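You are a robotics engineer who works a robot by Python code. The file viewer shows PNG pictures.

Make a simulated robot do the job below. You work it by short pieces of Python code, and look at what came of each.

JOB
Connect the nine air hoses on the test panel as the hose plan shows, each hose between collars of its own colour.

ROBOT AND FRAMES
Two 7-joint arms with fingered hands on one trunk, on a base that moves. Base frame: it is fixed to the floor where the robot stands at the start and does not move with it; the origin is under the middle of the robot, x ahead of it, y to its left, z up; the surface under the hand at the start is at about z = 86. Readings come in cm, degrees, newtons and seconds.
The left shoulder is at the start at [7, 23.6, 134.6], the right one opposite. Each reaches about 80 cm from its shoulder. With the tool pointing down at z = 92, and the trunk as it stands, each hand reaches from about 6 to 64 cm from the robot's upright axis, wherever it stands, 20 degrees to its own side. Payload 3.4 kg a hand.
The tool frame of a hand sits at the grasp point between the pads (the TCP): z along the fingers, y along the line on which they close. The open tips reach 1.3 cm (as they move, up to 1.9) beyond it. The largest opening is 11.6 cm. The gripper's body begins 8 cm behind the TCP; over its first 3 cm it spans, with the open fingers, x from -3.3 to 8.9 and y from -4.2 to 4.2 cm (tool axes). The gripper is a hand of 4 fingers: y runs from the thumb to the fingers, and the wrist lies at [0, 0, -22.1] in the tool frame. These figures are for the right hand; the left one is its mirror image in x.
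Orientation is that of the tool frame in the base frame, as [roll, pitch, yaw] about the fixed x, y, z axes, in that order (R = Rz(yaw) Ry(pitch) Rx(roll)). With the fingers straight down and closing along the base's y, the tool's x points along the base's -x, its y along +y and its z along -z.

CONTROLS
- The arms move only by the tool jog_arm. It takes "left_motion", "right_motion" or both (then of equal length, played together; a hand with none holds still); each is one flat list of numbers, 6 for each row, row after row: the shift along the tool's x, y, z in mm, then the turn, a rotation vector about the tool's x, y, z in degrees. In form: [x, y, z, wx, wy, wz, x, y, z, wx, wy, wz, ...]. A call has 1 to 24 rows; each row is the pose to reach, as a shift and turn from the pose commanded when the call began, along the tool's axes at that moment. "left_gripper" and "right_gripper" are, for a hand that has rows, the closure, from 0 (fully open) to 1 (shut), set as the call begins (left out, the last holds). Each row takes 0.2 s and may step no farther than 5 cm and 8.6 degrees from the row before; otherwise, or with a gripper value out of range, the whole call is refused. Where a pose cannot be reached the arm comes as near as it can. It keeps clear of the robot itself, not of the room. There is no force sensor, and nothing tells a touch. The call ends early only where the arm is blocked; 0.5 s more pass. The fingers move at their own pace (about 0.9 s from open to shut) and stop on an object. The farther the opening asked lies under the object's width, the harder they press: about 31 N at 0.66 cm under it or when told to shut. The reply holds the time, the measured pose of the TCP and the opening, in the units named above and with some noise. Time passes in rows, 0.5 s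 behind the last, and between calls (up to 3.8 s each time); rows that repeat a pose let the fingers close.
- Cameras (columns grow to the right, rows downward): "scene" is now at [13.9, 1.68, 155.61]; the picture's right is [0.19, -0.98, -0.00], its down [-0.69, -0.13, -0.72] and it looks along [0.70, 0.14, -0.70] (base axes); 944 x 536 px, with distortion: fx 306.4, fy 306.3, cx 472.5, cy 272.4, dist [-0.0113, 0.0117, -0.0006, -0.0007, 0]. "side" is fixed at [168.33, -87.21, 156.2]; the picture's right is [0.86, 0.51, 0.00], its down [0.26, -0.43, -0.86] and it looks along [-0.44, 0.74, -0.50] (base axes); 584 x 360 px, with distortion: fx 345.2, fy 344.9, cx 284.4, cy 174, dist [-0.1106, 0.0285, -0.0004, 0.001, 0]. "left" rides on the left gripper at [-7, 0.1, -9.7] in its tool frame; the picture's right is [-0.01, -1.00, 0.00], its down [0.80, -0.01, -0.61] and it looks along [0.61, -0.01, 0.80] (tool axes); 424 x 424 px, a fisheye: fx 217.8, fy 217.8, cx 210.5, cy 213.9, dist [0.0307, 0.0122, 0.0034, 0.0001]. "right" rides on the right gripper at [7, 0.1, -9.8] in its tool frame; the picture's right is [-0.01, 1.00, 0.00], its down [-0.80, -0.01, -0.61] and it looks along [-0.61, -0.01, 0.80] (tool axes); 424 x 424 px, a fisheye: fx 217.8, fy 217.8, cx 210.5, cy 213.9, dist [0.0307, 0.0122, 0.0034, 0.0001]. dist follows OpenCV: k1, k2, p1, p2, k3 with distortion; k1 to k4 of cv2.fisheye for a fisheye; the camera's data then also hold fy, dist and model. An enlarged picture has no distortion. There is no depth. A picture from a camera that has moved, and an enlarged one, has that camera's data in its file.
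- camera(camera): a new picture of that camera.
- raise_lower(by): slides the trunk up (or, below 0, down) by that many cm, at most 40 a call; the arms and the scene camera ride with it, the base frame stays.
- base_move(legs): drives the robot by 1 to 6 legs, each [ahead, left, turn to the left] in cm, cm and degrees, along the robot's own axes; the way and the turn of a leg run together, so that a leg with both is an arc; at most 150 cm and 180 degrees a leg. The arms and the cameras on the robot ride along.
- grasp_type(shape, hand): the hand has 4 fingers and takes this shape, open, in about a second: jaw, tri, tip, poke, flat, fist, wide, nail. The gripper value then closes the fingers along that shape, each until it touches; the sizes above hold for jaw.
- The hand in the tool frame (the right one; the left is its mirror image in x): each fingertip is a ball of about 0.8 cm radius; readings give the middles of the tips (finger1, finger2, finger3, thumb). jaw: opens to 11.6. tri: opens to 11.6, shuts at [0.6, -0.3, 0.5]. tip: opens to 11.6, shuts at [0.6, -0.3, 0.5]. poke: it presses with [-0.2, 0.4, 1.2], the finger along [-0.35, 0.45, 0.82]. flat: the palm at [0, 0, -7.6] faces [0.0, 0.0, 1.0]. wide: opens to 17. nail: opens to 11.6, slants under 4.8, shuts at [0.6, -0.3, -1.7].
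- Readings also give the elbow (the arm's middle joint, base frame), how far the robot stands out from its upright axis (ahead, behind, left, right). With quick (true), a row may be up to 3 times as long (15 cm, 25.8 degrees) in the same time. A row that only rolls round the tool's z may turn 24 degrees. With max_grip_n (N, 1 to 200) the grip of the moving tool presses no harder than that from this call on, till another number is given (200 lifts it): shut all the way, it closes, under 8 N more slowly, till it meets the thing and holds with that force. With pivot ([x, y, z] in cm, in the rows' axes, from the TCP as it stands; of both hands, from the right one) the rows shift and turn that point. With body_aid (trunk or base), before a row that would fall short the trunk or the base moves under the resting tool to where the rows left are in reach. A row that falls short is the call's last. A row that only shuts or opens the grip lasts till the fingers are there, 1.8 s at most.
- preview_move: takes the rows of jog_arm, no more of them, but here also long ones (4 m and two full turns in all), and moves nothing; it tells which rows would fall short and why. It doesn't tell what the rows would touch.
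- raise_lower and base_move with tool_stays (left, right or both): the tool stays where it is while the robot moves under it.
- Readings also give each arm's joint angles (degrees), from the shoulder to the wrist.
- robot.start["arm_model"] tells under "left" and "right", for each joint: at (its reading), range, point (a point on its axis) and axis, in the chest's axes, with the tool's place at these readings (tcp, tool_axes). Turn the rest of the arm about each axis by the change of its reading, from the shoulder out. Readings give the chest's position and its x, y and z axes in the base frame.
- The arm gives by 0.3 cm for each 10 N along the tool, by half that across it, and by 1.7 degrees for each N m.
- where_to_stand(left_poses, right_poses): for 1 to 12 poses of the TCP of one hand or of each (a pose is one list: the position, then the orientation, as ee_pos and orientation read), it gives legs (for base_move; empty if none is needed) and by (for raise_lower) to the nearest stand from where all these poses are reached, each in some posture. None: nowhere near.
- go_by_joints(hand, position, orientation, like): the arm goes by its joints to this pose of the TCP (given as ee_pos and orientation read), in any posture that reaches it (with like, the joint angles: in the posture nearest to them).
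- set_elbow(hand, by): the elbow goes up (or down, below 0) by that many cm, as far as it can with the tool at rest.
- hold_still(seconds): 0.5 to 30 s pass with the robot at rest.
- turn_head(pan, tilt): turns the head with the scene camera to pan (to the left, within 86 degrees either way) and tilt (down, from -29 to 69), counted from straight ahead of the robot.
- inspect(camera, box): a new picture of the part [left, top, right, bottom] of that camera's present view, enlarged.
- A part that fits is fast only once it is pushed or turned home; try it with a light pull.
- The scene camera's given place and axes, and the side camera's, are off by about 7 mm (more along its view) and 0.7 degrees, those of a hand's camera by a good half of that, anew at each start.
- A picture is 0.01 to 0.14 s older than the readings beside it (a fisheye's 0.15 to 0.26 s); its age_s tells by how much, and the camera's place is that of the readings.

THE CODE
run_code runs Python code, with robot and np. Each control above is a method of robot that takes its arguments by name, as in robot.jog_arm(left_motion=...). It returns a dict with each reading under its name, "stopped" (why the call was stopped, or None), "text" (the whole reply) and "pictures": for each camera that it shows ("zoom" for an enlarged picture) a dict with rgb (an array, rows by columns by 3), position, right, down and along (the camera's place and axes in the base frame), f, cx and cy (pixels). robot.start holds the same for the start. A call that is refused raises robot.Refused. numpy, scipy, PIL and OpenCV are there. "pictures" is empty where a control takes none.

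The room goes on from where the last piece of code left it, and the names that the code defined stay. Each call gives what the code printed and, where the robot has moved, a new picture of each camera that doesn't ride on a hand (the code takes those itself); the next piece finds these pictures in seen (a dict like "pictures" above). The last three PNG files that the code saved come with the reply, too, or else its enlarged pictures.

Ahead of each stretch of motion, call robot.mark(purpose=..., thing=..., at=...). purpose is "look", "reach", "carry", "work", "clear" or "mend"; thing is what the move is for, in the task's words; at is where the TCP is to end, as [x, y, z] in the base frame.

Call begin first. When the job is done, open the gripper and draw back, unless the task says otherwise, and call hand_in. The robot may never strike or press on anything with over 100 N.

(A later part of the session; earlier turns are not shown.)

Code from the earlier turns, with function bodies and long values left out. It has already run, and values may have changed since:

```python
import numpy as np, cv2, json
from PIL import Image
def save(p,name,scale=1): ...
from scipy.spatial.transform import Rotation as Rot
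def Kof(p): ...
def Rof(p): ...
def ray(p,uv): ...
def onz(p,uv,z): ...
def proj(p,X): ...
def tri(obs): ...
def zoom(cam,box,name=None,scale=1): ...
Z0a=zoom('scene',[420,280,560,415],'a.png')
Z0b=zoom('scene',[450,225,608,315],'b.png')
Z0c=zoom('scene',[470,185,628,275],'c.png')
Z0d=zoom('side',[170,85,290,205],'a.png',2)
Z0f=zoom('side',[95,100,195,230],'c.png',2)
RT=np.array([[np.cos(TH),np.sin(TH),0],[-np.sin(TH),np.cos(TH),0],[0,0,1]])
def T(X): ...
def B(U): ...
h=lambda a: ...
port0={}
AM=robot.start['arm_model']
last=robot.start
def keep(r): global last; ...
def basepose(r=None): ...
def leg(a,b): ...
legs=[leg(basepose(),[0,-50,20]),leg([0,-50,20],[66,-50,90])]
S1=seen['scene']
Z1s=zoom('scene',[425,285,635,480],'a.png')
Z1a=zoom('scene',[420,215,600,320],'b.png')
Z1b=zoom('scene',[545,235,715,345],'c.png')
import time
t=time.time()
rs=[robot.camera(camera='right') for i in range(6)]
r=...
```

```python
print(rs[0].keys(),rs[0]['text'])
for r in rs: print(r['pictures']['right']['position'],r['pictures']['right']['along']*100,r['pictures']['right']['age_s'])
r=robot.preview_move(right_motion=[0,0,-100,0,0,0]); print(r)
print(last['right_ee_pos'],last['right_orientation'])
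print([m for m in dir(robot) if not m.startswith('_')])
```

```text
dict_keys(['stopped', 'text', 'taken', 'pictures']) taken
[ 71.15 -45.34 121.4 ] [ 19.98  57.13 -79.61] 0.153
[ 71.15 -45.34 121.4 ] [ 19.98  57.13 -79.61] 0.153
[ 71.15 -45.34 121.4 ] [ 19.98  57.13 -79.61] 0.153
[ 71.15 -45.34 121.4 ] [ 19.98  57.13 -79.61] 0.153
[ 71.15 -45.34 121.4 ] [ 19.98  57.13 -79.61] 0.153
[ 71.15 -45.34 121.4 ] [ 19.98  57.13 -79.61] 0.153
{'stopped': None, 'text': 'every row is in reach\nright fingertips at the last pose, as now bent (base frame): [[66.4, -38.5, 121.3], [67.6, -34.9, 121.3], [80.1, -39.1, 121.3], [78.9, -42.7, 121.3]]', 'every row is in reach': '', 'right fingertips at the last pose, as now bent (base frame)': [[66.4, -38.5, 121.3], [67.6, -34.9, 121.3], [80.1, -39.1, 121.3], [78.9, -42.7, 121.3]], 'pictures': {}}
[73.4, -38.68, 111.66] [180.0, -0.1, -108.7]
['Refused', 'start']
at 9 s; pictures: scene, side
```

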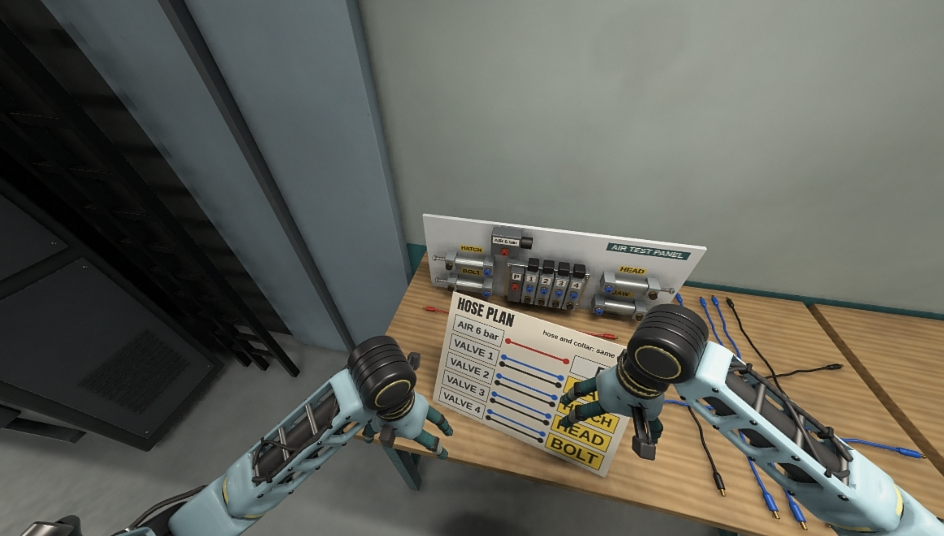

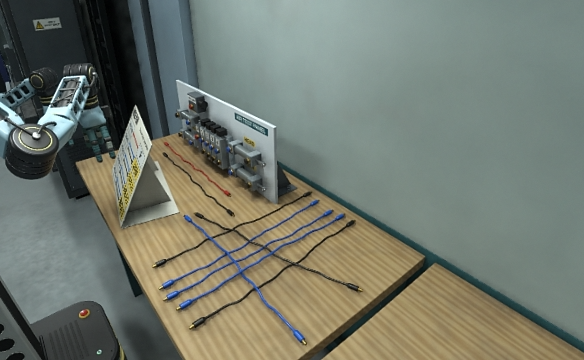

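```python
def zoom_at(cam,X,half,p=None):
    p=p or robot.camera(camera=cam)['pictures'][cam]
    c=proj(p,X); H,W=p['rgb'].shape[:2]
    hx=half*W/H
    x0=np.clip(c[0]-hx,0,W-2*hx); y0=np.clip(c[1]-half,0,H-2*half)
    return zoom(cam,[round(x0),round(y0),round(x0+2*hx),round(y0+2*half)])
Z1=[zoom_at('scene',B([u,29,98]),45,S1) for u in (52,72,95)]
save(Z1[1],'a.png'); print(Z1[1]['f'])
c=proj(Z1[1],B(port0['1b'])).astype(int)
Image.fromarray(Z1[1]['rgb'][c[1]-70:c[1]+110,c[0]-130:c[0]+130]).resize((1040,720),Image.BICUBIC).save('b.png')
D1=seen['side']
ZD=[zoom_at('side',B([u,29,98]),30,D1) for u in (52,72,95)]
save(ZD[2],'c.png',2)
```

```text
1818.8
at 9 s; pictures: a.png, b.png, c.png
```

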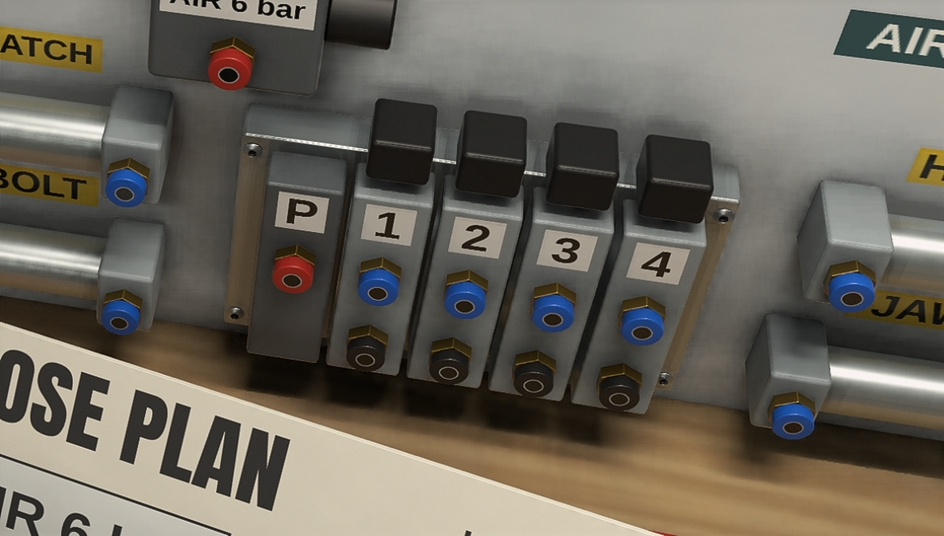

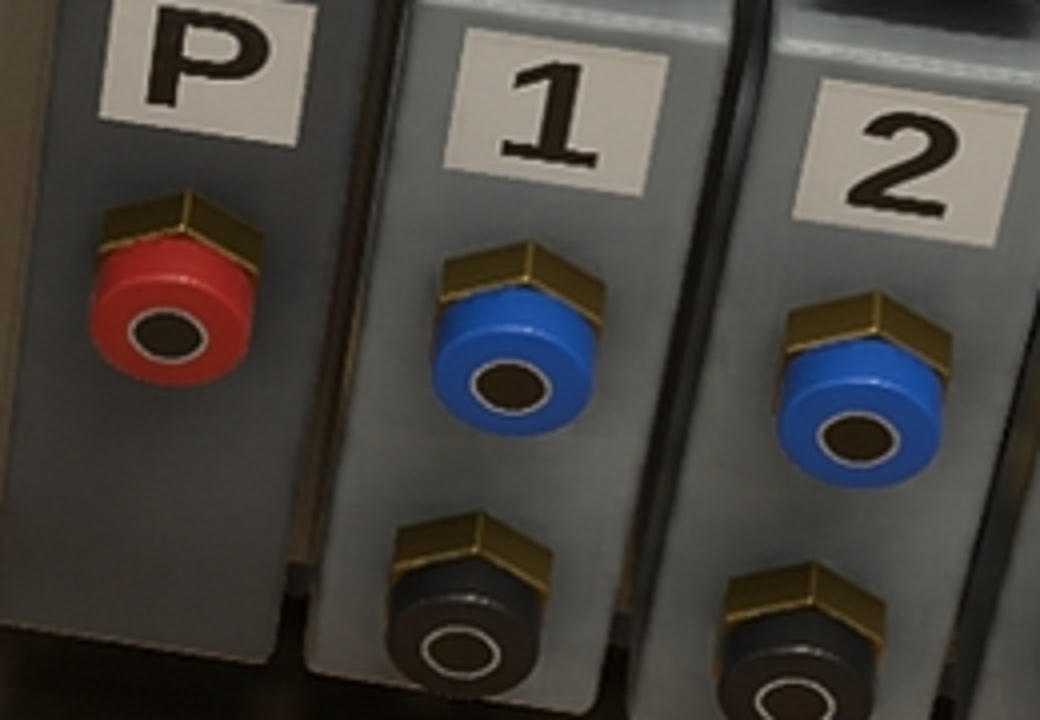

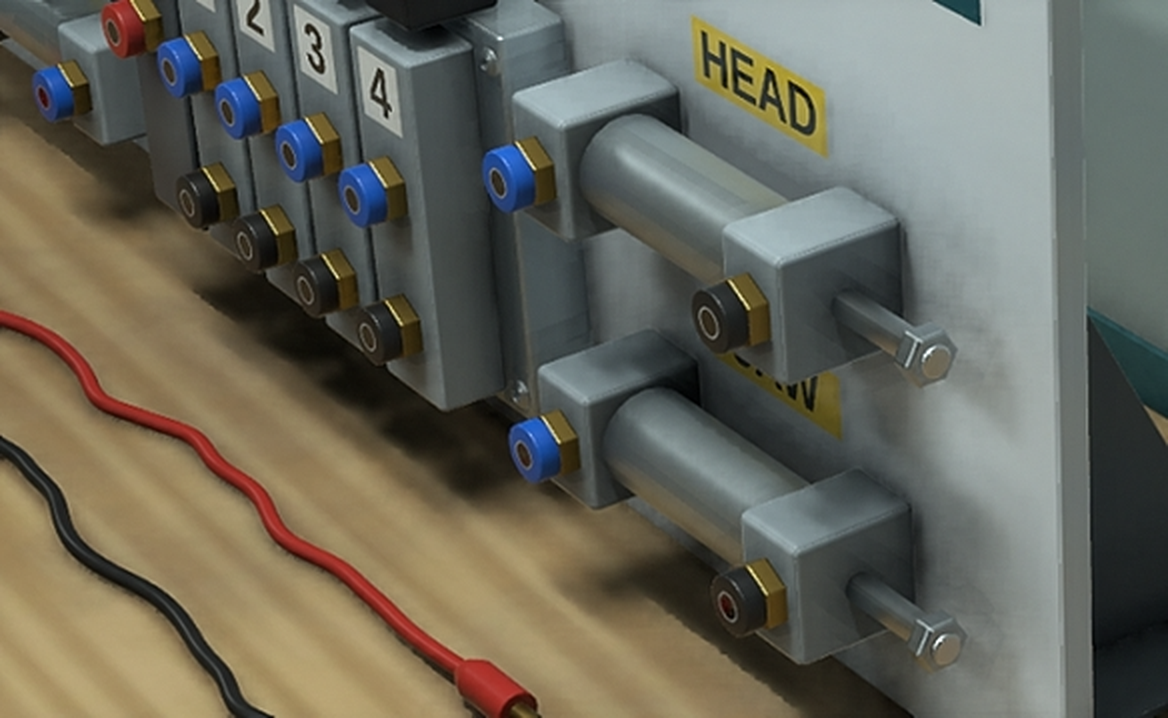

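```python
from scipy.ndimage import map_coordinates, gaussian_filter
from scipy.optimize import least_squares, minimize
ang=np.linspace(0,2*np.pi,48,endpoint=False)
def circ(U,r): return B(np.array(U)+r*np.c_[np.cos(ang),0*ang,np.sin(ang)])
def ringfind(p,U,search=1.5,r=0.47):
    g=p['rgb'].astype(float).min(axis=2)
    c=proj(p,B(U)); H,W=g.shape
    if not(0<c[0]<W and 0<c[1]<H): return None
    sc=p['f']/np.linalg.norm(B(U)-p['position'])
    g=gaussian_filter(g,max(0.5,sc*0.015))
    a,b,d=[proj(p,circ(U,x)) for x in (r,r-0.11,r+0.11)]
    def score(S):
        S=np.atleast_2d(S)
        f=lambda q:map_coordinates(g,[(q[None,:,1]+S[:,1:2]).ravel(),(q[None,:,0]+S[:,0:1]).ravel()],order=1,mode='nearest').reshape(len(S),-1)
        A=f(a);v=np.minimum(A-f(b),A-f(d))
        return np.clip(v,-15,30).mean(1)
    st=max(0.7,sc*0.03);n=int(search*sc/st)
    G=np.array(np.meshgrid(np.arange(-n,n+1)*st,np.arange(-n,n+1)*st)).reshape(2,-1).T
    s=score(G);s0=G[s.argmax()]
    res=minimize(lambda x:-score(x)[0],s0,method='Nelder-Mead',options=dict(xatol=.02,fatol=.01,initial_simplex=[s0,s0+[st,0],s0+[0,st]]))
    return c+res.x,-res.fun
OBS=[]  # (camname, picture-geometry, port, uv)
def geo(p): return {k:v for k,v in p.items() if k!='rgb'}
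def collect(cam,p,ports,search=1.5,thr=6,show=False,add=True):
    out={}
    for k,U in ports.items():
        r=ringfind(p,U,search)
        if r and r[1]>thr:
            out[k]=r
            if add: OBS.append((cam,geo(p),k,r[0]))
    if show: print(cam,{k:(tuple(np.round(v[0]-proj(p,B(ports[k])),1).tolist()),round(float(v[1]))) for k,v in out.items()})
    return out
for p in [Z0a,Z0b,Z0c]+Z1: collect('scene',p,port0,1.8,show=True)
for p in ZD: collect('side',p,port0,1.8,show=True)
```

```text
scene {'HATCHk': ((11.4, 11.3), 15), 'HATCHb': ((8.8, 10.7), 16), 'BOLTk': ((10.8, 13.4), 7), 'BOLTb': ((9.4, 10.4), 6), 'P': ((8.9, 9.6), 8), '1k': ((-13.3, -1.7), 7)}
scene {'HATCHb': ((13.3, 16.4), 22), 'AIR': ((11.9, 16.2), 20), 'P': ((13.6, 14.6), 14), '1b': ((12.5, 13.0), 16), '2b': ((12.5, 12.7), 14), '3b': ((10.9, 12.6), 13), '4b': ((10.1, 11.4), 10), '1k': ((-20.2, -2.4), 12), '2k': ((-17.3, -7.0), 7), '3k': ((-14.0, -10.5), 8), '4k': ((-13.4, -12.9), 7), 'JAWb': ((8.6, 11.2), 8)}
scene {'AIR': ((11.8, 16.3), 22), '2b': ((12.5, 12.7), 14), '3b': ((11.0, 12.7), 13), '4b': ((10.1, 11.5), 10), '3k': ((-14.0, -10.5), 8), '4k': ((-13.2, -12.8), 7), 'HEADb': ((8.5, 10.5), 10), 'JAWb': ((8.7, 11.3), 7)}
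scene {'HATCHk': ((-9.3, 25.0), 30), 'HATCHb': ((-8.1, 25.5), 30), 'BOLTk': ((-9.3, 27.1), 30), 'BOLTb': ((-6.2, 26.6), 28), 'AIR': ((-9.5, 25.0), 30), 'P': ((-4.9, 27.3), 30), '1b': ((-3.7, 26.2), 30), '2b': ((-2.8, 26.6), 30), '1k': ((-3.8, 27.6), 29), '2k': ((-3.3, 27.1), 30), '3k': ((-2.0, 27.4), 28)}
scene {'HATCHb': ((-8.2, 25.4), 30), 'BOLTb': ((-6.3, 26.5), 29), 'AIR': ((-9.6, 24.8), 30), 'P': ((-4.8, 27.2), 30), '1b': ((-3.8, 26.1), 30), '2b': ((-2.8, 26.6), 30), '3b': ((-3.0, 26.2), 30), '4b': ((-2.2, 25.4), 30), '1k': ((-3.8, 27.5), 29), '2k': ((-3.3, 26.9), 30), '3k': ((-2.1, 27.2), 30), '4k': ((-3.4, 26.4), 29), 'HEADb': ((-0.7, 24.5), 30), 'JAWb': ((-0.5, 25.6), 30)}
scene {'3b': ((-2.9, 26.2), 30), '4b': ((-2.1, 25.2), 30), '3k': ((-2.1, 27.2), 28), '4k': ((-3.4, 26.4), 29), 'HEADb': ((-0.7, 24.5), 30), 'HEADk': ((0.3, 24.4), 30), 'JAWb': ((-0.6, 25.6), 30), 'JAWk': ((2.6, 25.1), 26)}
side {'HATCHk': ((7.7, -5.9), 6), 'HATCHb': ((7.0, -5.6), 8), 'AIR': ((6.3, -6.1), 12), 'P': ((6.4, -4.3), 6), '1b': ((6.3, -5.0), 9), '2b': ((5.6, -4.8), 13), '3b': ((-24.4, -25.5), 10), '4b': ((4.9, -5.7), 14), '1k': ((5.7, -3.9), 6), '2k': ((5.5, -4.5), 7), 'HEADb': ((4.5, -5.8), 14)}
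side {'P': ((6.6, -3.9), 7), '1b': ((6.2, -4.7), 11), '2b': ((5.5, -4.5), 14), '3b': ((5.3, -4.5), 13), '4b': ((4.9, -5.3), 14), '1k': ((5.6, -3.5), 6), '2k': ((5.3, -4.1), 9), '3k': ((5.5, -3.4), 12), '4k': ((4.7, -4.1), 13), 'HEADb': ((4.4, -5.6), 15), 'HEADk': ((4.3, -4.7), 21), 'JAWb': ((4.7, -3.8), 14)}
side {'P': ((6.6, -4.2), 10), '1b': ((6.5, -4.9), 11), '2b': ((5.6, -4.8), 11), '3b': ((5.4, -4.7), 13), '4b': ((5.0, -5.7), 13), '1k': ((5.8, -3.8), 8), '2k': ((5.4, -4.4), 10), '3k': ((5.8, -3.7), 11), '4k': ((4.7, -4.5), 12), 'HEADb': ((4.7, -5.8), 16), 'HEADk': ((4.6, -5.1), 22), 'JAWb': ((4.8, -4.6), 17), 'JAWk': ((4.3, -4.8), 21)}
at 9 s; pictures: none, as the robot has not moved
```

```python
CAMS=['scene','side','left','right']
CAL={c:np.zeros(6) for c in CAMS}
def fix(p,cam,cal=None):
    k=(cal or CAL)[cam]; q=dict(p); R=Rof(p)
    R2=Rot.from_rotvec(np.radians(k[3:])).as_matrix()@R
    q['position']=np.array(p['position'])+k[:3]@R; q['right'],q['down'],q['along']=R2; return q
def portmodel(m):
    uc,vv,yaw,pu,zb,zk,a,b,dv,zu,zl,au,av,az=m; o={}
    o['P']=(-2*pu,0,zb)
    for i in range(1,5): o['%db'%i]=((i-2)*pu,0,zb); o['%dk'%i]=((i-2)*pu,0,zk)
    for n,s,z in (('HATCH',-1,zu),('BOLT',-1,zl),('HEAD',1,zu),('JAW',1,zl)): o[n+'b']=(s*a,dv,z); o[n+'k']=(s*b,dv,z)
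    o['AIR']=(au,av,az); c,s=np.cos(np.radians(yaw)),np.sin(np.radians(yaw))
    return {k:np.array([uc+c*x-s*y,vv+s*x+c*y,z]) for k,(x,y,z) in o.items()}
PM=np.array([72,28.75,0,4.25,97.5,92.5,17.1,28.65,.6,101.2,91.7,-12.5,.9,109.3])
EXTRA=[]  # (cam, geo, known point (table), uv, sigma px)
def bundle(verbose=True):
    global PM,PORT
    def res(x,raw=False):
        cal={c:x[14+6*i:20+6*i] for i,c in enumerate(CAMS)}; P=portmodel(x[:14]); r=[]; cache={}
        for cam,g,k,uv in OBS:
            key=(cam,tuple(g['position']),g['f'],g['cx'],g['cy'])
            if key not in cache: q=fix(g,cam,cal); cache[key]=(q['position'],np.array([q['right'],q['down'],q['along']]))
            o,R=cache[key]; c=R@(B(P[k])-o)
            e=(np.array([g['f']*c[0]/c[2]+g['cx'],g['f']*c[1]/c[2]+g['cy']])-uv)*np.linalg.norm(c)/g['f']
            r+=list(e if raw else e/0.03)
        if raw: return np.array(r).reshape(-1,2)
        for cam,g,U,uv,sg in EXTRA: r+=list((proj(fix(g,cam,cal),B(U))-uv)/sg)
        for c in CAMS:
            s=1 if c in('scene','side') else .55
            r+=list(cal[c]/(s*np.array([.4,.4,.7,.45,.45,.45])))
        return np.array(r)
    x=least_squares(res,np.r_[PM,np.concatenate([CAL[c] for c in CAMS])],loss='soft_l1',f_scale=2).x
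    PM=x[:14]; PORT=portmodel(PM)
    for i,c in enumerate(CAMS): CAL[c]=x[14+6*i:20+6*i]
    e=np.linalg.norm(res(x,True),axis=1)
    if verbose:
        print('PM',PM); print(CAL)
        for c in CAMS:
            ee=[v for v,o in zip(e,OBS) if o[0]==c]
            if ee: print(c,len(ee),'median %.3f max %.3f'%(np.median(ee),max(ee)))
    return e
e=bundle()
OBS[:]=[o for o,v in zip(OBS,e) if v<0.25]
e=bundle()
for k,v in PORT.items(): print(k,v)
for n,uv in dict(rl=(36,476),rr=(402,500)).items():
    print(n,T(onz(fix(Z1a if n=='rl' else Z1b,'scene'),uv,86.7)))
print('red by side', T(onz(fix(Z0d,'side'),h((592,664)),86.7)))
print(tri([(fix(Z0a,'scene'),(351,503)),(fix(Z1a,'scene'),(26,474))]))
print(tri([(fix(Z0b,'scene'),(599,170)),(fix(Z1b,'scene'),(414,501)),(fix(Z0d,'side'),h((595,664)))]))
```

```text
PM [ 71.53  27.66   0.68   3.88  98.71  94.2   15.7   26.29   0.51 102.11  93.5  -11.63   0.93 109.44]
{'scene': array([ 0.88, -0.01,  6.71, -0.64, -0.34,  0.13]), 'side': array([-1.97, -0.98, 12.72, -0.44,  1.15,  0.44]), 'left': array([0., 0., 0., 0., 0., 0.]), 'right': array([0., 0., 0., 0., 0., 0.])}
scene 59 median 0.042 max 1.580
side 36 median 0.017 max 2.276
PM [ 72.37  27.68   0.24   4.2   97.85  92.85  17.    28.5    0.6  101.55  92.06 -12.5    1.   109.65]
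{'scene': array([ 0.46, -0.61,  0.38, -0.11, -0.13, -0.29]), 'side': array([-0.12,  0.32,  0.01,  0.03,  0.43,  0.09]), 'left': array([0., 0., 0., 0., 0., 0.]), 'right': array([0., 0., 0., 0., 0., 0.])}
scene 52 median 0.006 max 0.011
side 35 median 0.013 max 0.027
P [63.97 27.65 97.85]
1b [68.17 27.67 97.85]
1k [68.17 27.67 92.85]
2b [72.37 27.68 97.85]
2k [72.37 27.68 92.85]
3b [76.57 27.7  97.85]
3k [76.57 27.7  92.85]
4b [80.77 27.72 97.85]
4k [80.77 27.72 92.85]
HATCHb [ 55.37  28.21 101.55]
HATCHk [ 43.87  28.17 101.55]
BOLTb [55.37 28.21 92.06]
BOLTk [43.87 28.17 92.06]
HEADb [ 89.37  28.36 101.55]
HEADk [100.86  28.41 101.55]
JAWb [89.37 28.36 92.06]
JAWk [100.86  28.41  92.06]
AIR [ 59.87  28.63 109.65]
rl [36.39 23.32 86.7 ]
rr [95.31 24.4  86.7 ]
red by side [95.59 24.5  86.7 ]
(array([41.56,  9.62, 86.82]), [0.0, 0.0])
(array([98.53, -9.82, 86.82]), [0.03, 0.07, 0.07])
at 9 s; pictures: none, as the robot has not moved
```

```python
from scipy.spatial.transform import Slerp
HANDS=('left','right')
SG={'left':1.,'right':-1.}   # tool x of the plug's pointing direction
def Rhand(hand,phi,tilt=0,roll=0):
    # phi: plug direction in table frame; tilt>0: plug tip up (wrist leans back); roll>0: wrist leans to the plug's right
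    f=np.array([np.cos(np.radians(phi)),np.sin(np.radians(phi)),0]); z=np.array([0,0,-1.]); rt=np.cross(f,[0,0,1.])
    x=SG[hand]*f; R=np.c_[x,np.cross(z,x),z]
    return Rot.from_rotvec(np.radians(tilt)*rt).as_matrix()@Rot.from_rotvec(np.radians(roll)*f).as_matrix()@R
def rpose(hand,r=None):
    r=r or last
    return T(r[hand+'_ee_pos']), RT@Rot.from_euler('xyz',r[hand+'_orientation'],degrees=True).as_matrix()
def cam(c): return robot.camera(camera=c)['pictures'][c]
MNT={h_:[] for h_ in HANDS}
def addmount(hand,r,p):
    P,R=rpose(hand,r); MNT[hand].append(np.r_[R.T@(T(p['position'])-P),Rot.from_matrix(R.T@RT@Rof(p).T).as_quat(canonical=True)])
def mount(hand):
    M=np.array(MNT[hand]); return M[:,:3].mean(0),Rot.from_quat(M[:,3:]).mean().as_matrix()
def cpose(hand,p=None):
    p=p or cam(hand); t,Rm=mount(hand); R=RT@Rof(p).T@Rm.T
    return T(p['position'])-R@t,R
for h_ in HANDS: addmount(h_,robot.start,robot.start['pictures'][h_])
NOW={}
def refresh():
    for h_ in HANDS:
        p=cam(h_); addmount(h_,last,p); NOW[h_]=cpose(h_,p); NOW[h_+'pic']=p
refresh()
def describe(hand,P=None,R=None):
    if P is None: P,R=NOW[hand]
    f=SG[hand]*R[:,0]; phi=np.degrees(np.arctan2(f[1],f[0])); tilt=np.degrees(np.arcsin(f[2]))
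    roll=np.degrees(Rot.from_matrix(R@Rhand(hand,phi,tilt).T).as_rotvec()@f)
    return np.r_[P,phi%360,tilt,roll]
def status():
    for h_ in HANDS: print(h_,describe(h_),'w',last[h_+'_width'],'elb',T(last[h_+'_elbow']),'q',last[h_+'_joint angles'])
    print('base',basepose(),'chest z',last['chest position'][2],'t',last['time_s'])
def dense(hand,wps,start=None,rounding=3.0):
    # wps: list of (u,v,z,phi,tilt,roll) ; returns dense array in these coordinates with rounded corners
    s=describe(hand) if start is None else np.array(start,float)
    W=[s]
    for w in wps:
        w=np.r_[w,np.zeros(6-len(w))].astype(float); w[3]=W[-1][3]+((w[3]-W[-1][3]+180)%360-180); W.append(w)
    W=np.array(W); cost=lambda d:max(np.linalg.norm(d[:3]),np.linalg.norm(d[3:])*4.5/8)
    pts=[W[0]]
    for i in range(1,len(W)-1):
        a,b=W[i-1]-W[i],W[i+1]-W[i]; ka=min(.45,rounding/max(cost(a),1e-6)); kb=min(.45,rounding/max(cost(b),1e-6))
        for t in np.linspace(0,1,9): pts.append(W[i]+(1-t)**2*ka*a+t**2*kb*b)
    pts.append(W[-1]); pts=np.array(pts)
    L=np.r_[0,np.cumsum([cost(d)+1e-9 for d in np.diff(pts,axis=0)])]
    return pts,L
def timing(n):
    v=np.minimum(1,np.minimum((np.arange(n)+1)/2.5,(n-np.arange(n))/3.)); return np.cumsum(v)/v.sum()
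def plan(paths,speed=4.2,n=None,rounding=3.0,starts={}):
    D={h_:dense(h_,w,starts.get(h_),rounding) for h_,w in paths.items()}
    Lm=max(d[1][-1] for d in D.values())
    if n is None:
        n=1
        while np.diff(np.r_[0,timing(n)]).max()*Lm>speed: n+=1
    s=timing(n)
    return {h_:np.array([np.interp(s*L[-1],L,pts[:,j]) for j in range(6)]).T for h_,(pts,L) in D.items()}
def torows(hand,Q,P0,R0):
    rows=[]
    for q in Q:
        rows+=list(R0.T@(q[:3]-P0)*10)+list(np.degrees(Rot.from_matrix(R0.T@Rhand(hand,*q[3:])).as_rotvec()))
    return [round(float(x),3) for x in rows]
def preview(Q):
    n=len(next(iter(Q.values()))); idx=np.unique(np.linspace(0,n-1,min(n,24)).round().astype(int))
    r=robot.preview_move(**{h_+'_motion':torows(h_,q[idx],*NOW[h_]) for h_,q in Q.items()})
    return r['text']
def run(Q,grip={},**kw):
    n=len(next(iter(Q.values()))); i=0; ref={h_:NOW[h_] for h_ in Q}
    nch=int(np.ceil(n/24)); step=int(np.ceil(n/nch))
    while i<n:
        a={h_+'_motion':torows(h_,q[i:i+step],*ref[h_]) for h_,q in Q.items()}
        if i==0: a.update({h_+'_gripper':float(g) for h_,g in grip.items()})
        r=keep(robot.jog_arm(**a,**kw)); i+=step
        extra=[k for k in r if k not in robot.start]
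        if extra: print({k:r[k] for k in extra})
        if r['stopped']: break
        ref={h_:(q[min(i,n)-1][:3],Rhand(h_,*q[min(i,n)-1][3:])) for h_,q in Q.items()}
    refresh(); return r
def go(paths,grip={},speed=4.2,n=None,rounding=3.0,check=True,**kw):
    Q=plan(paths,speed,n,rounding)
    if check:
        t=preview(Q)
        if not t.startswith('every row is in reach'): raise RuntimeError(t)
    return run(Q,grip,**kw)
def mark(purpose,thing,U): robot.mark(purpose=purpose,thing=thing,at=[round(float(x),1) for x in B(U[:3])])
status(); print(MNT)
Q=plan({'left':[(41,-8,112,180)],'right':[(92,-8,118.5,0)]}); print(len(Q['left']),preview(Q))
mark('reach','red hose',(92,-8,118.5))
go({'left':[(41,-8,112,180)],'right':[(92,-8,118.5,0)]},grip={'left':.77,'right':.77}); status()
print(last['left_fingertips'],last['right_fingertips'])
save(NOW['leftpic'],'a.png',2);save(NOW['rightpic'],'b.png',2)
```

```text
left [ 49.8  -18.74 106.17 271.19   0.17  -0.06] w 11.6 elb [ 30.78 -41.1  118.02] q [0.0, 28.2, -29.3, 132.6, 27.1, -115.2, 134.8]
right [ 82.27 -11.26 111.61  91.25  -0.08  -0.02] w 11.6 elb [106.24 -27.92 125.56] q [33.0, 41.8, -45.5, 123.4, 55.7, -109.3, -30.8]
base [ 66.49 -49.09  91.4 ] chest z 142.68 t 8.6
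{'left': [array([-6.99,  0.21, -9.88, -0.22,  0.23, -0.67,  0.67]), array([-7.2 , -0.07, -9.73, -0.23,  0.23, -0.67,  0.67])], 'right': [array([ 7.01,  0.11, -9.84, -0.23, -0.23,  0.67,  0.67]), array([ 7.05, -0.  , -9.73, -0.23, -0.23,  0.67,  0.67])]}
15 every row is in reach
left fingertips at the last pose, as now bent (base frame): [[39.6, -16.2, 111.7], [36.1, -14.9, 111.7], [31.6, -27.3, 111.6], [35.1, -28.6, 111.6]]
right fingertips at the last pose, as now bent (base frame): [[84.0, -32.2, 118.2], [87.6, -33.5, 118.2], [83.1, -45.9, 118.2], [79.5, -44.6, 118.2]]
{"left joints allow a turn about the tool's z of": [220.0, -130.0], "right joints allow a turn about the tool's z of": [120.0, -220.0]}
left [ 40.83  -8.07 112.2  180.08  -0.17  -0.31] w 2.59 elb [ 21.26 -31.36 129.6 ] q [35.6, 54.5, -42.2, 116.5, 63.9, -101.1, 45.4]
right [ 91.91  -8.21 118.65   0.12  -0.09  -0.06] w 2.68 elb [112.62 -29.47 133.45] q [44.0, 60.9, -41.3, 121.1, 75.3, -105.7, 50.1]
base [ 66.49 -49.09  91.4 ] chest z 142.68 t 12.8
[[-1.91, 2.21, 0.48], [1.86, 2.16, 0.51], [1.89, -2.1, 0.48], [-1.89, -2.1, 0.53]] [[1.88, 2.12, 0.47], [-1.92, 2.05, 0.5], [-1.94, -2.1, 0.44], [1.93, -2.04, 0.5]]
at 13 s; pictures: scene, side, a.png, b.png
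```

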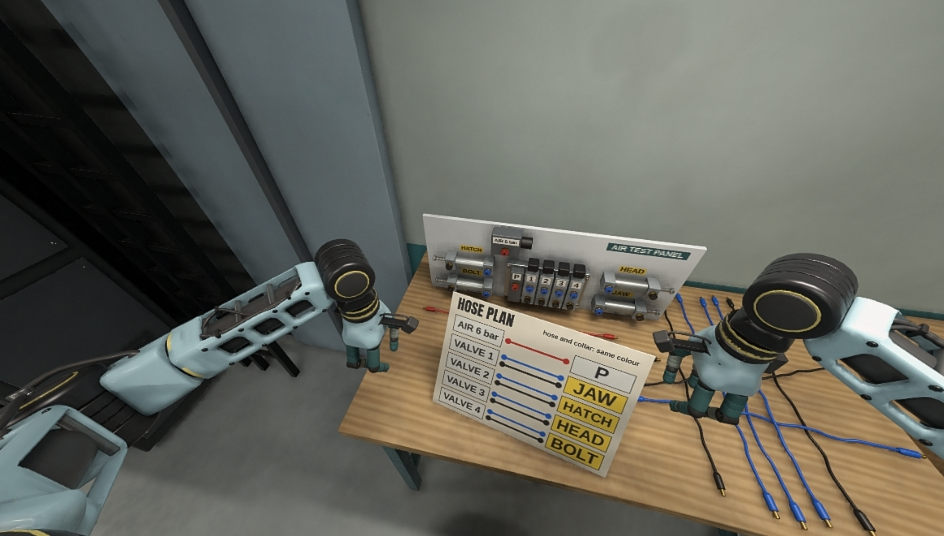

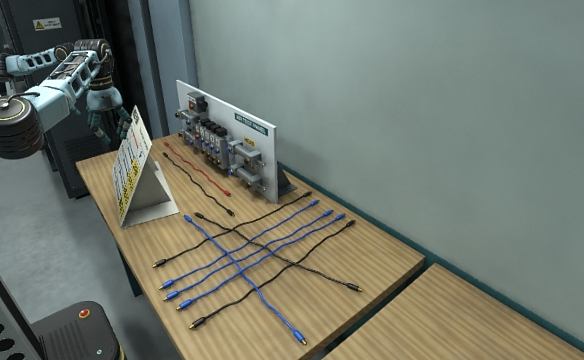

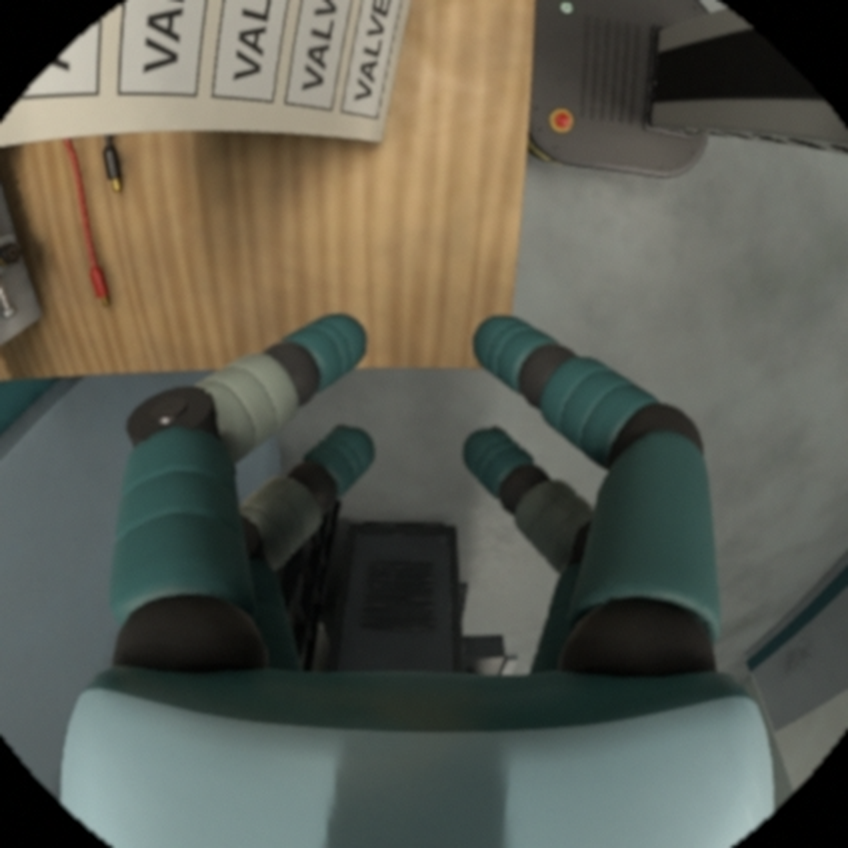

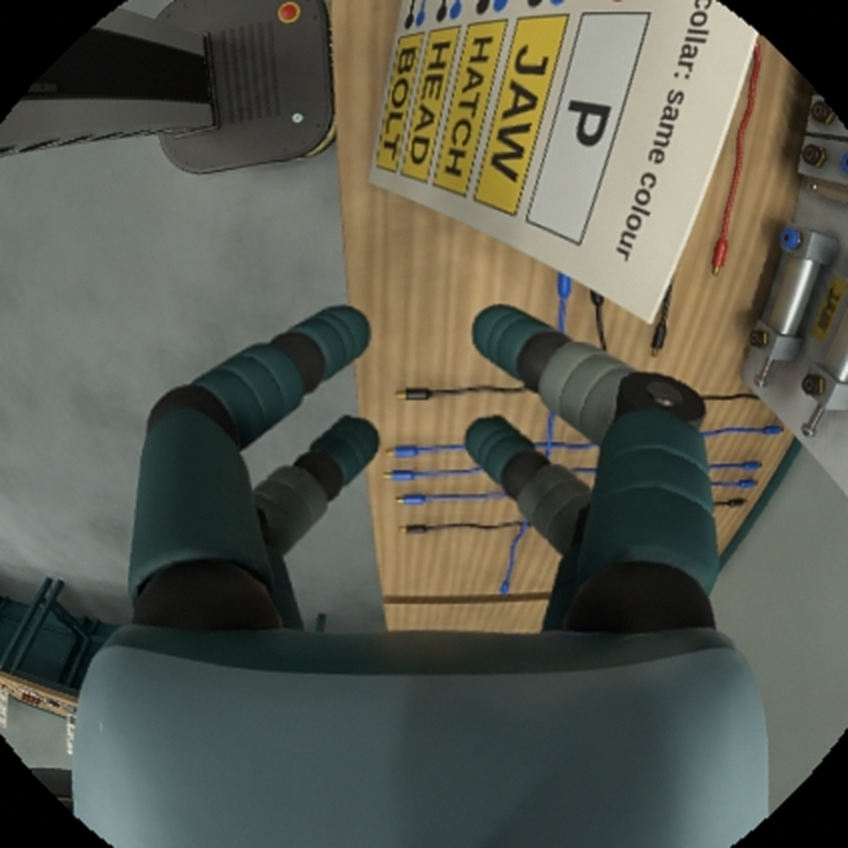

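```python
def toolcam(hand,p):
    # picture geometry in tool frame (with calibration)
    P,R=cpose(hand,p); q=fix(p,hand); o=dict(q)
    o['position']=R.T@(T(q['position'])-P)
    for k in ('right','down','along'): o[k]=R.T@T(q[k])
    return o
def onx(p,uv,x):
    d=np.atleast_2d(ray(p,uv)); o=np.array(p['position']); return o+d*((x-o[0])/d[:,0:1])
tr=toolcam('right',NOW['rightpic'])
print(onx(tr,[h(q) for q in [(343,333),(300,356),(188,420),(662,405),(500,333),(205,610),(640,610),(150,425),(705,410),(132,560),(715,560)]],1.9))
print(onx(tr,[h(q) for q in [(358,438),(487,438)]],-1.9))
print('tips proj',proj(tr,np.array(last['right_fingertips']))*2)
ZT={h_:zoom(h_,[140,130,285,275]) for h_ in HANDS}
ims=[]
for h_ in HANDS:
    t=toolcam(h_,ZT[h_]); im=ZT[h_]['rgb'].copy(); im=cv2.resize(im,None,fx=2,fy=2,interpolation=cv2.INTER_CUBIC)
    w=last[h_+'_width']/2+0.8
    for X in [(sx*1.9,sy*w,0.5) for sx in (1,-1) for sy in (1,-1)]:
        c=proj(t,X); d=np.linalg.norm(np.array(X)-t['position'])
        cv2.circle(im,tuple(int(v) for v in (c*2+.5)),int(2*0.8*t['f']/d),(255,0,0),1)
    ims.append(im)
Image.fromarray(np.hstack(ims)).save('a.png')
zoom('scene',[640,250,860,430],'b.png')
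zoom('scene',[290,230,440,380],'c.png')
```

```text
[[ 1.9  -2.21  1.37]
 [ 1.9  -3.14  0.05]
 [ 1.9  -5.12 -2.71]
 [ 1.9   5.49 -2.25]
 [ 1.9   2.18  1.29]
 [ 1.9  -2.96 -7.12]
 [ 1.9   2.95 -7.15]
 [ 1.9  -6.07 -2.88]
 [ 1.9   6.62 -2.43]
 [ 1.9  -4.56 -6.43]
 [ 1.9   4.56 -6.49]]
[[-1.9  -2.13  1.41]
 [-1.9   2.12  1.36]]
tips proj [[501.81 346.29]
 [487.54 455.2 ]
 [355.1  457.78]
 [343.63 345.19]]
at 13 s; pictures: a.png, b.png, c.png
```

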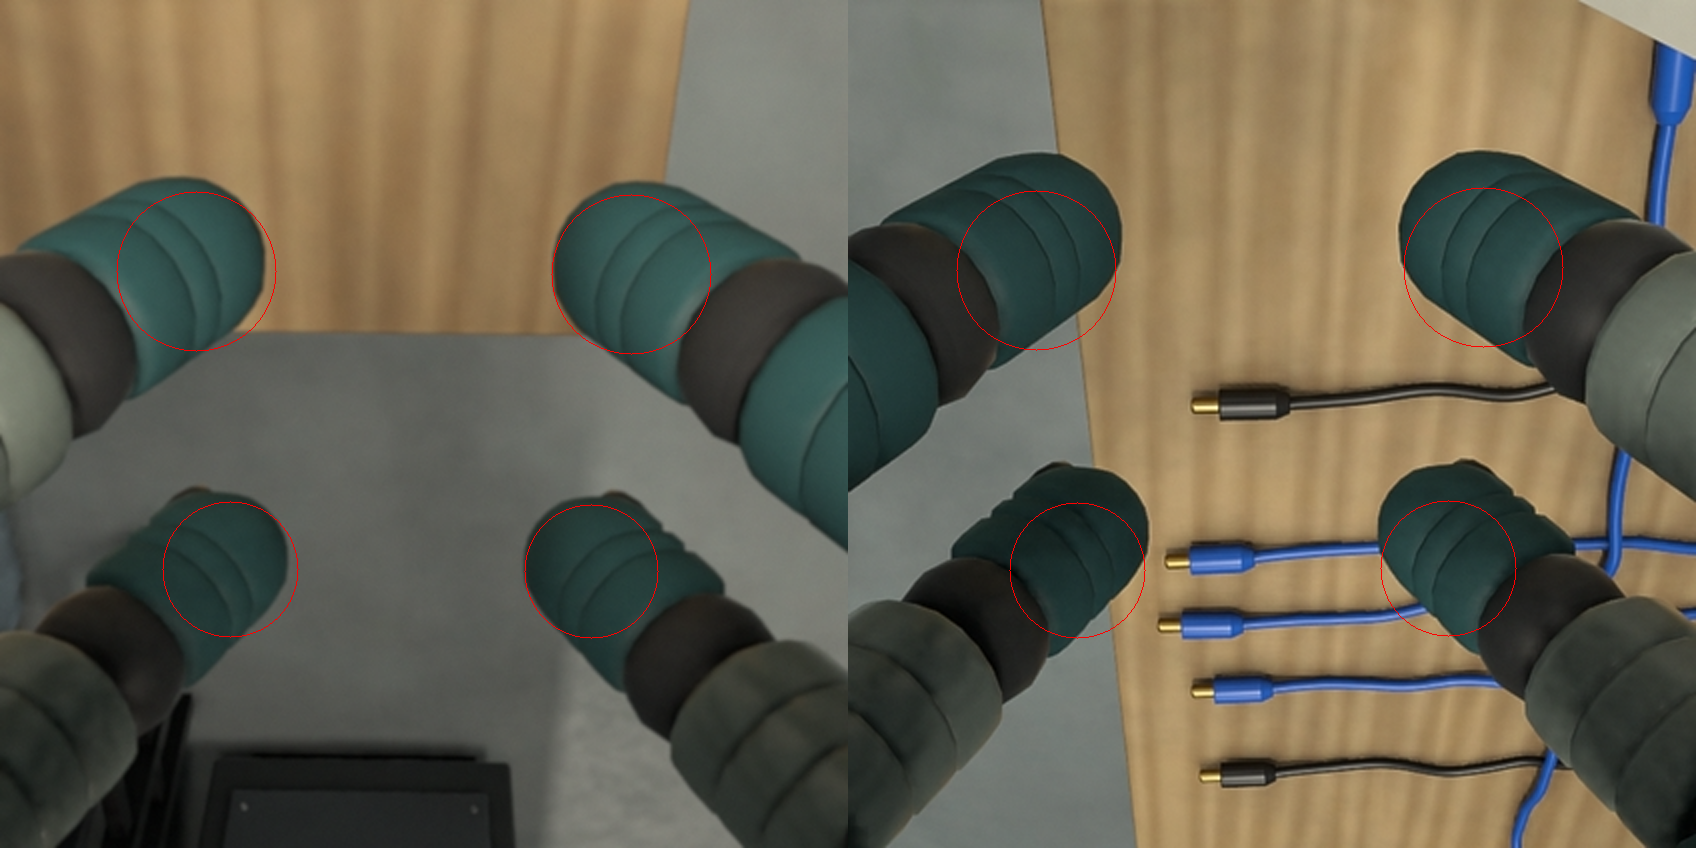

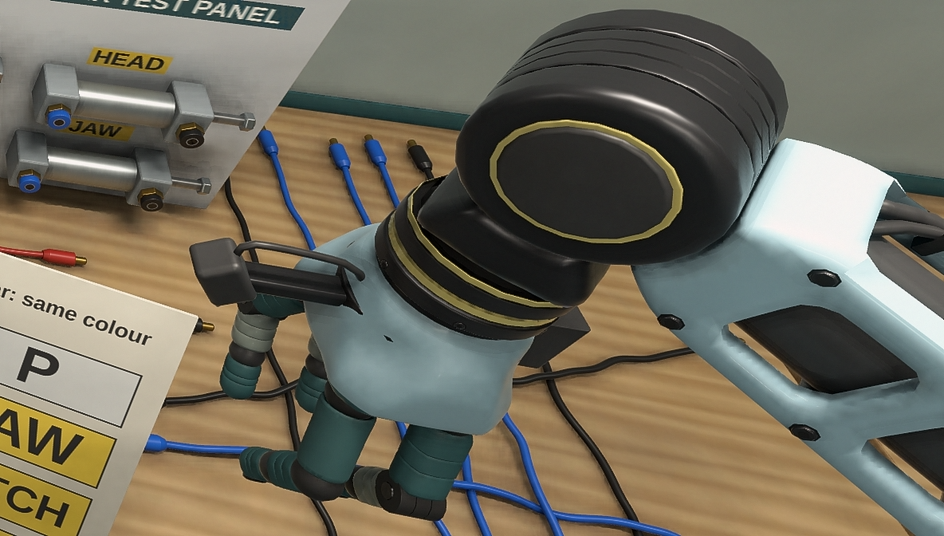

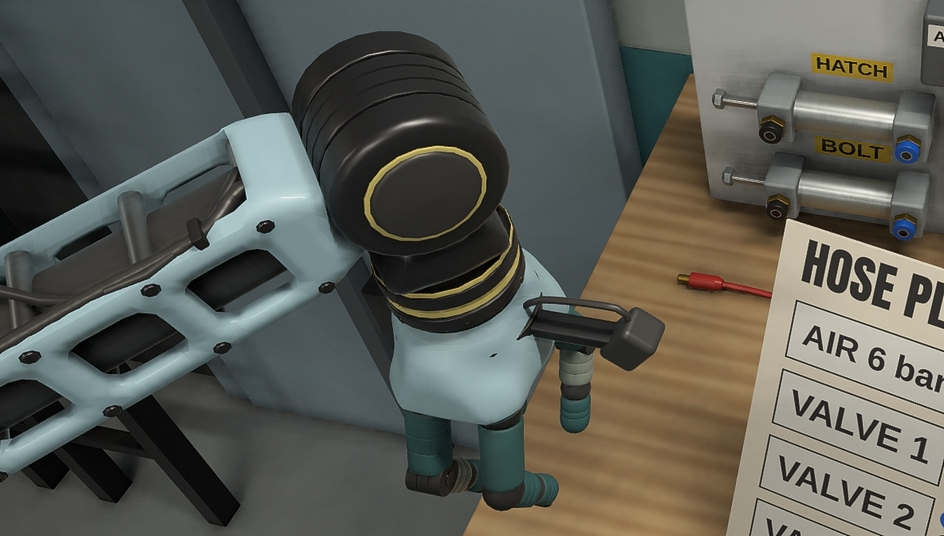

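```python
def triT(obs):
    X,e=tri([(fix(p,c),uv) for c,p,uv in obs]); return T(X),e
print('sign TL',triT([('scene',Z1s,(261,18)),('side',Z0f,h((534,32))),('scene',Z0a,(759,135))]))
print('sign TR',triT([('side',Z0f,h((630,252))),('scene',seen['scene'],(655,355))]))
print('sign BL',triT([('scene',Z1s,(204,318)),('side',Z0f,h((403,387)))]))
print('sign BR',triT([('scene',Z1s,(678,528)),('side',Z0f,h((455,704)))]))
print('base back L',triT([('scene',Z0a,(615,363)),('side',Z0f,h((663,339)))]), 'R',T(onz(fix(Z0f,'side'),h((781,615)),86.3)))
print('gusset L',triT([('scene',Z0a,(702,284)),('side',Z0f,h((669,386)))]),'R',T(onz(fix(Z0f,'side'),h((737,551)),86.3)))
print('kp left tip',T(onz(fix(Z0a,'scene'),(511,390),86.8)),'rear',T(onz(fix(Z0a,'scene'),(543,332),86.8)))
print('kp right tip',T(onz(fix(Z0c,'scene'),(625,337),86.8)),'rear',T(onz(fix(Z0c,'scene'),(601,378),86.8)))
print('red left',T(onz(fix(Z1a,'scene'),[(26,474),(96,484),(158,496)],86.8)))
def FK(hand,q):
    m=AM[hand]; R=np.eye(3); t=np.zeros(3); pts=[];axs=[]
    for i in range(7):
        p=R@np.array(m['point'][i])+t; a=R@np.array(m['axis'][i]); a/=np.linalg.norm(a); pts.append(p);axs.append(a)
        Ri=Rot.from_rotvec(a*np.radians(q[i]-m['at'][i])).as_matrix(); R=Ri@R; t=Ri@(t-p)+p
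    return R@np.array(m['tcp'])+t, R@np.array(m['tool_axes']).T, np.array(pts), np.array(axs)
def chest(bp=None,cz=None):
    bp=basepose() if bp is None else bp
    return np.array([bp[0],bp[1],cz or last['chest position'][2]]),Rot.from_euler('z',bp[2],degrees=True).as_matrix()
def IK(hand,q,P,R,ch,it=30):
    c,Rc=ch; P=Rc.T@(P-c); R=Rc.T@R; q=np.array(q,float); rg=np.array(AM[hand]['range'])
    for _ in range(it):
        p,r,pts,axs=FK(hand,q); e=np.r_[(P-p)/100,Rot.from_matrix(R@r.T).as_rotvec()*.3]
        if np.linalg.norm(e)<2e-4: break
        J=np.r_[np.cross(axs,(p-pts)/100).T,axs.T*.3]
        dq=J.T@np.linalg.solve(J@J.T+1e-4*np.eye(6),e)
        lim=((q<=rg[:,0])&(dq<0))|((q>=rg[:,1])&(dq>0))
        if lim.any(): J[:,lim]=0; dq=J.T@np.linalg.solve(J@J.T+1e-4*np.eye(6),e)
        q=np.clip(q+np.degrees(dq)*min(1,.2/np.abs(dq).max()),rg[:,0],rg[:,1])
    return q,np.linalg.norm(e)*100
# compare with the first real move
for h_,q0,s,w in (('left',[0.0,28.2,-29.3,132.6,27.1,-115.2,134.8],[49.8,-18.74,106.17,271.19,0,0],(41,-8,112,180)),('right',[33.0,41.8,-45.5,123.4,55.7,-109.3,-30.8],[82.27,-11.26,111.61,91.25,0,0],(92,-8,118.5,0))):
    q=q0
    for x in plan({h_:[w]},starts={h_:s})[h_]: q,e=IK(h_,q,x[:3],Rhand(h_,*x[3:]),chest())
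    print(h_,q,e,last[h_+'_joint angles'])
    c,Rc=chest(); print(Rc@FK(h_,last[h_+'_joint angles'])[0]+c,Rc@FK(h_,last[h_+'_joint angles'])[2][3]+c)
```

```text
sign TL (array([ 50.63,   9.94, 112.48]), [0.08, 0.08, 0.07])
sign TR (array([ 91.81,   1.96, 112.6 ]), [0.12, 0.12])
sign BL (array([47.94, -4.83, 86.93]), [0.11, 0.11])
sign BR (array([ 89.06, -12.78,  86.51]), [0.0, 0.0])
base back L (array([51.47, 14.  , 86.28]), [0.01, 0.01]) R [92.59  5.92 86.3 ]
gusset L (array([59.42, 11.41, 86.34]), [0.05, 0.05]) R [84.03  6.61 86.3 ]
kp left tip [46.37 18.6  86.8 ] rear [50.8  18.63 86.8 ]
kp right tip [106.66  19.27  86.8 ] rear [102.14  19.3   86.8 ]
red left [[35.75 23.27 86.8 ]
 [40.32 23.42 86.8 ]
 [44.39 23.31 86.8 ]]
left [  28.23   46.61  -32.37  114.87   56.58 -107.88   40.82] 0.005371569221917933 [35.6, 54.5, -42.2, 116.5, 63.9, -101.1, 45.4]
[ 40.81  -8.39 112.46] [ 21.27 -31.52 129.76]
right [  32.33   51.48  -26.59  120.08   66.42 -115.     45.74] 0.002609833822816853 [44.0, 60.9, -41.3, 121.1, 75.3, -105.7, 50.1]
[ 91.67  -8.31 118.93] [112.58 -29.25 133.47]
at 13 s; pictures: none, as the robot has not moved
```

```python
def drive(*targets,**kw):
    a=basepose(); legs=[]
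    for b in targets: legs.append(leg(a,b)); a=np.array(b,float)
    r=keep(robot.base_move(legs=legs,**kw))
    extra=[k for k in r if k not in robot.start]
    if extra: print({k:r[k] for k in extra})
    refresh(); return r
mark('reach','black hose',(94,18,118.6))
drive((69,-24,90)); status()
save(NOW['leftpic'],'a.png',2);save(NOW['rightpic'],'b.png',2)
```

```text
left [ 44.8   17.24 112.09 178.41  -0.15  -0.22] w 2.59 elb [ 24.5   -5.23 129.74] q [35.6, 54.4, -42.2, 116.3, 63.9, -101.1, 45.3]
right [ 95.74  15.75 118.62 358.37  -0.02  -0.23] w 2.68 elb [115.89  -6.41 133.39] q [44.0, 60.8, -41.3, 121.0, 75.3, -105.8, 50.0]
base [ 69.27 -24.87  89.4 ] chest z 142.62 t 15.4
at 15 s; pictures: scene, side, a.png, b.png
```

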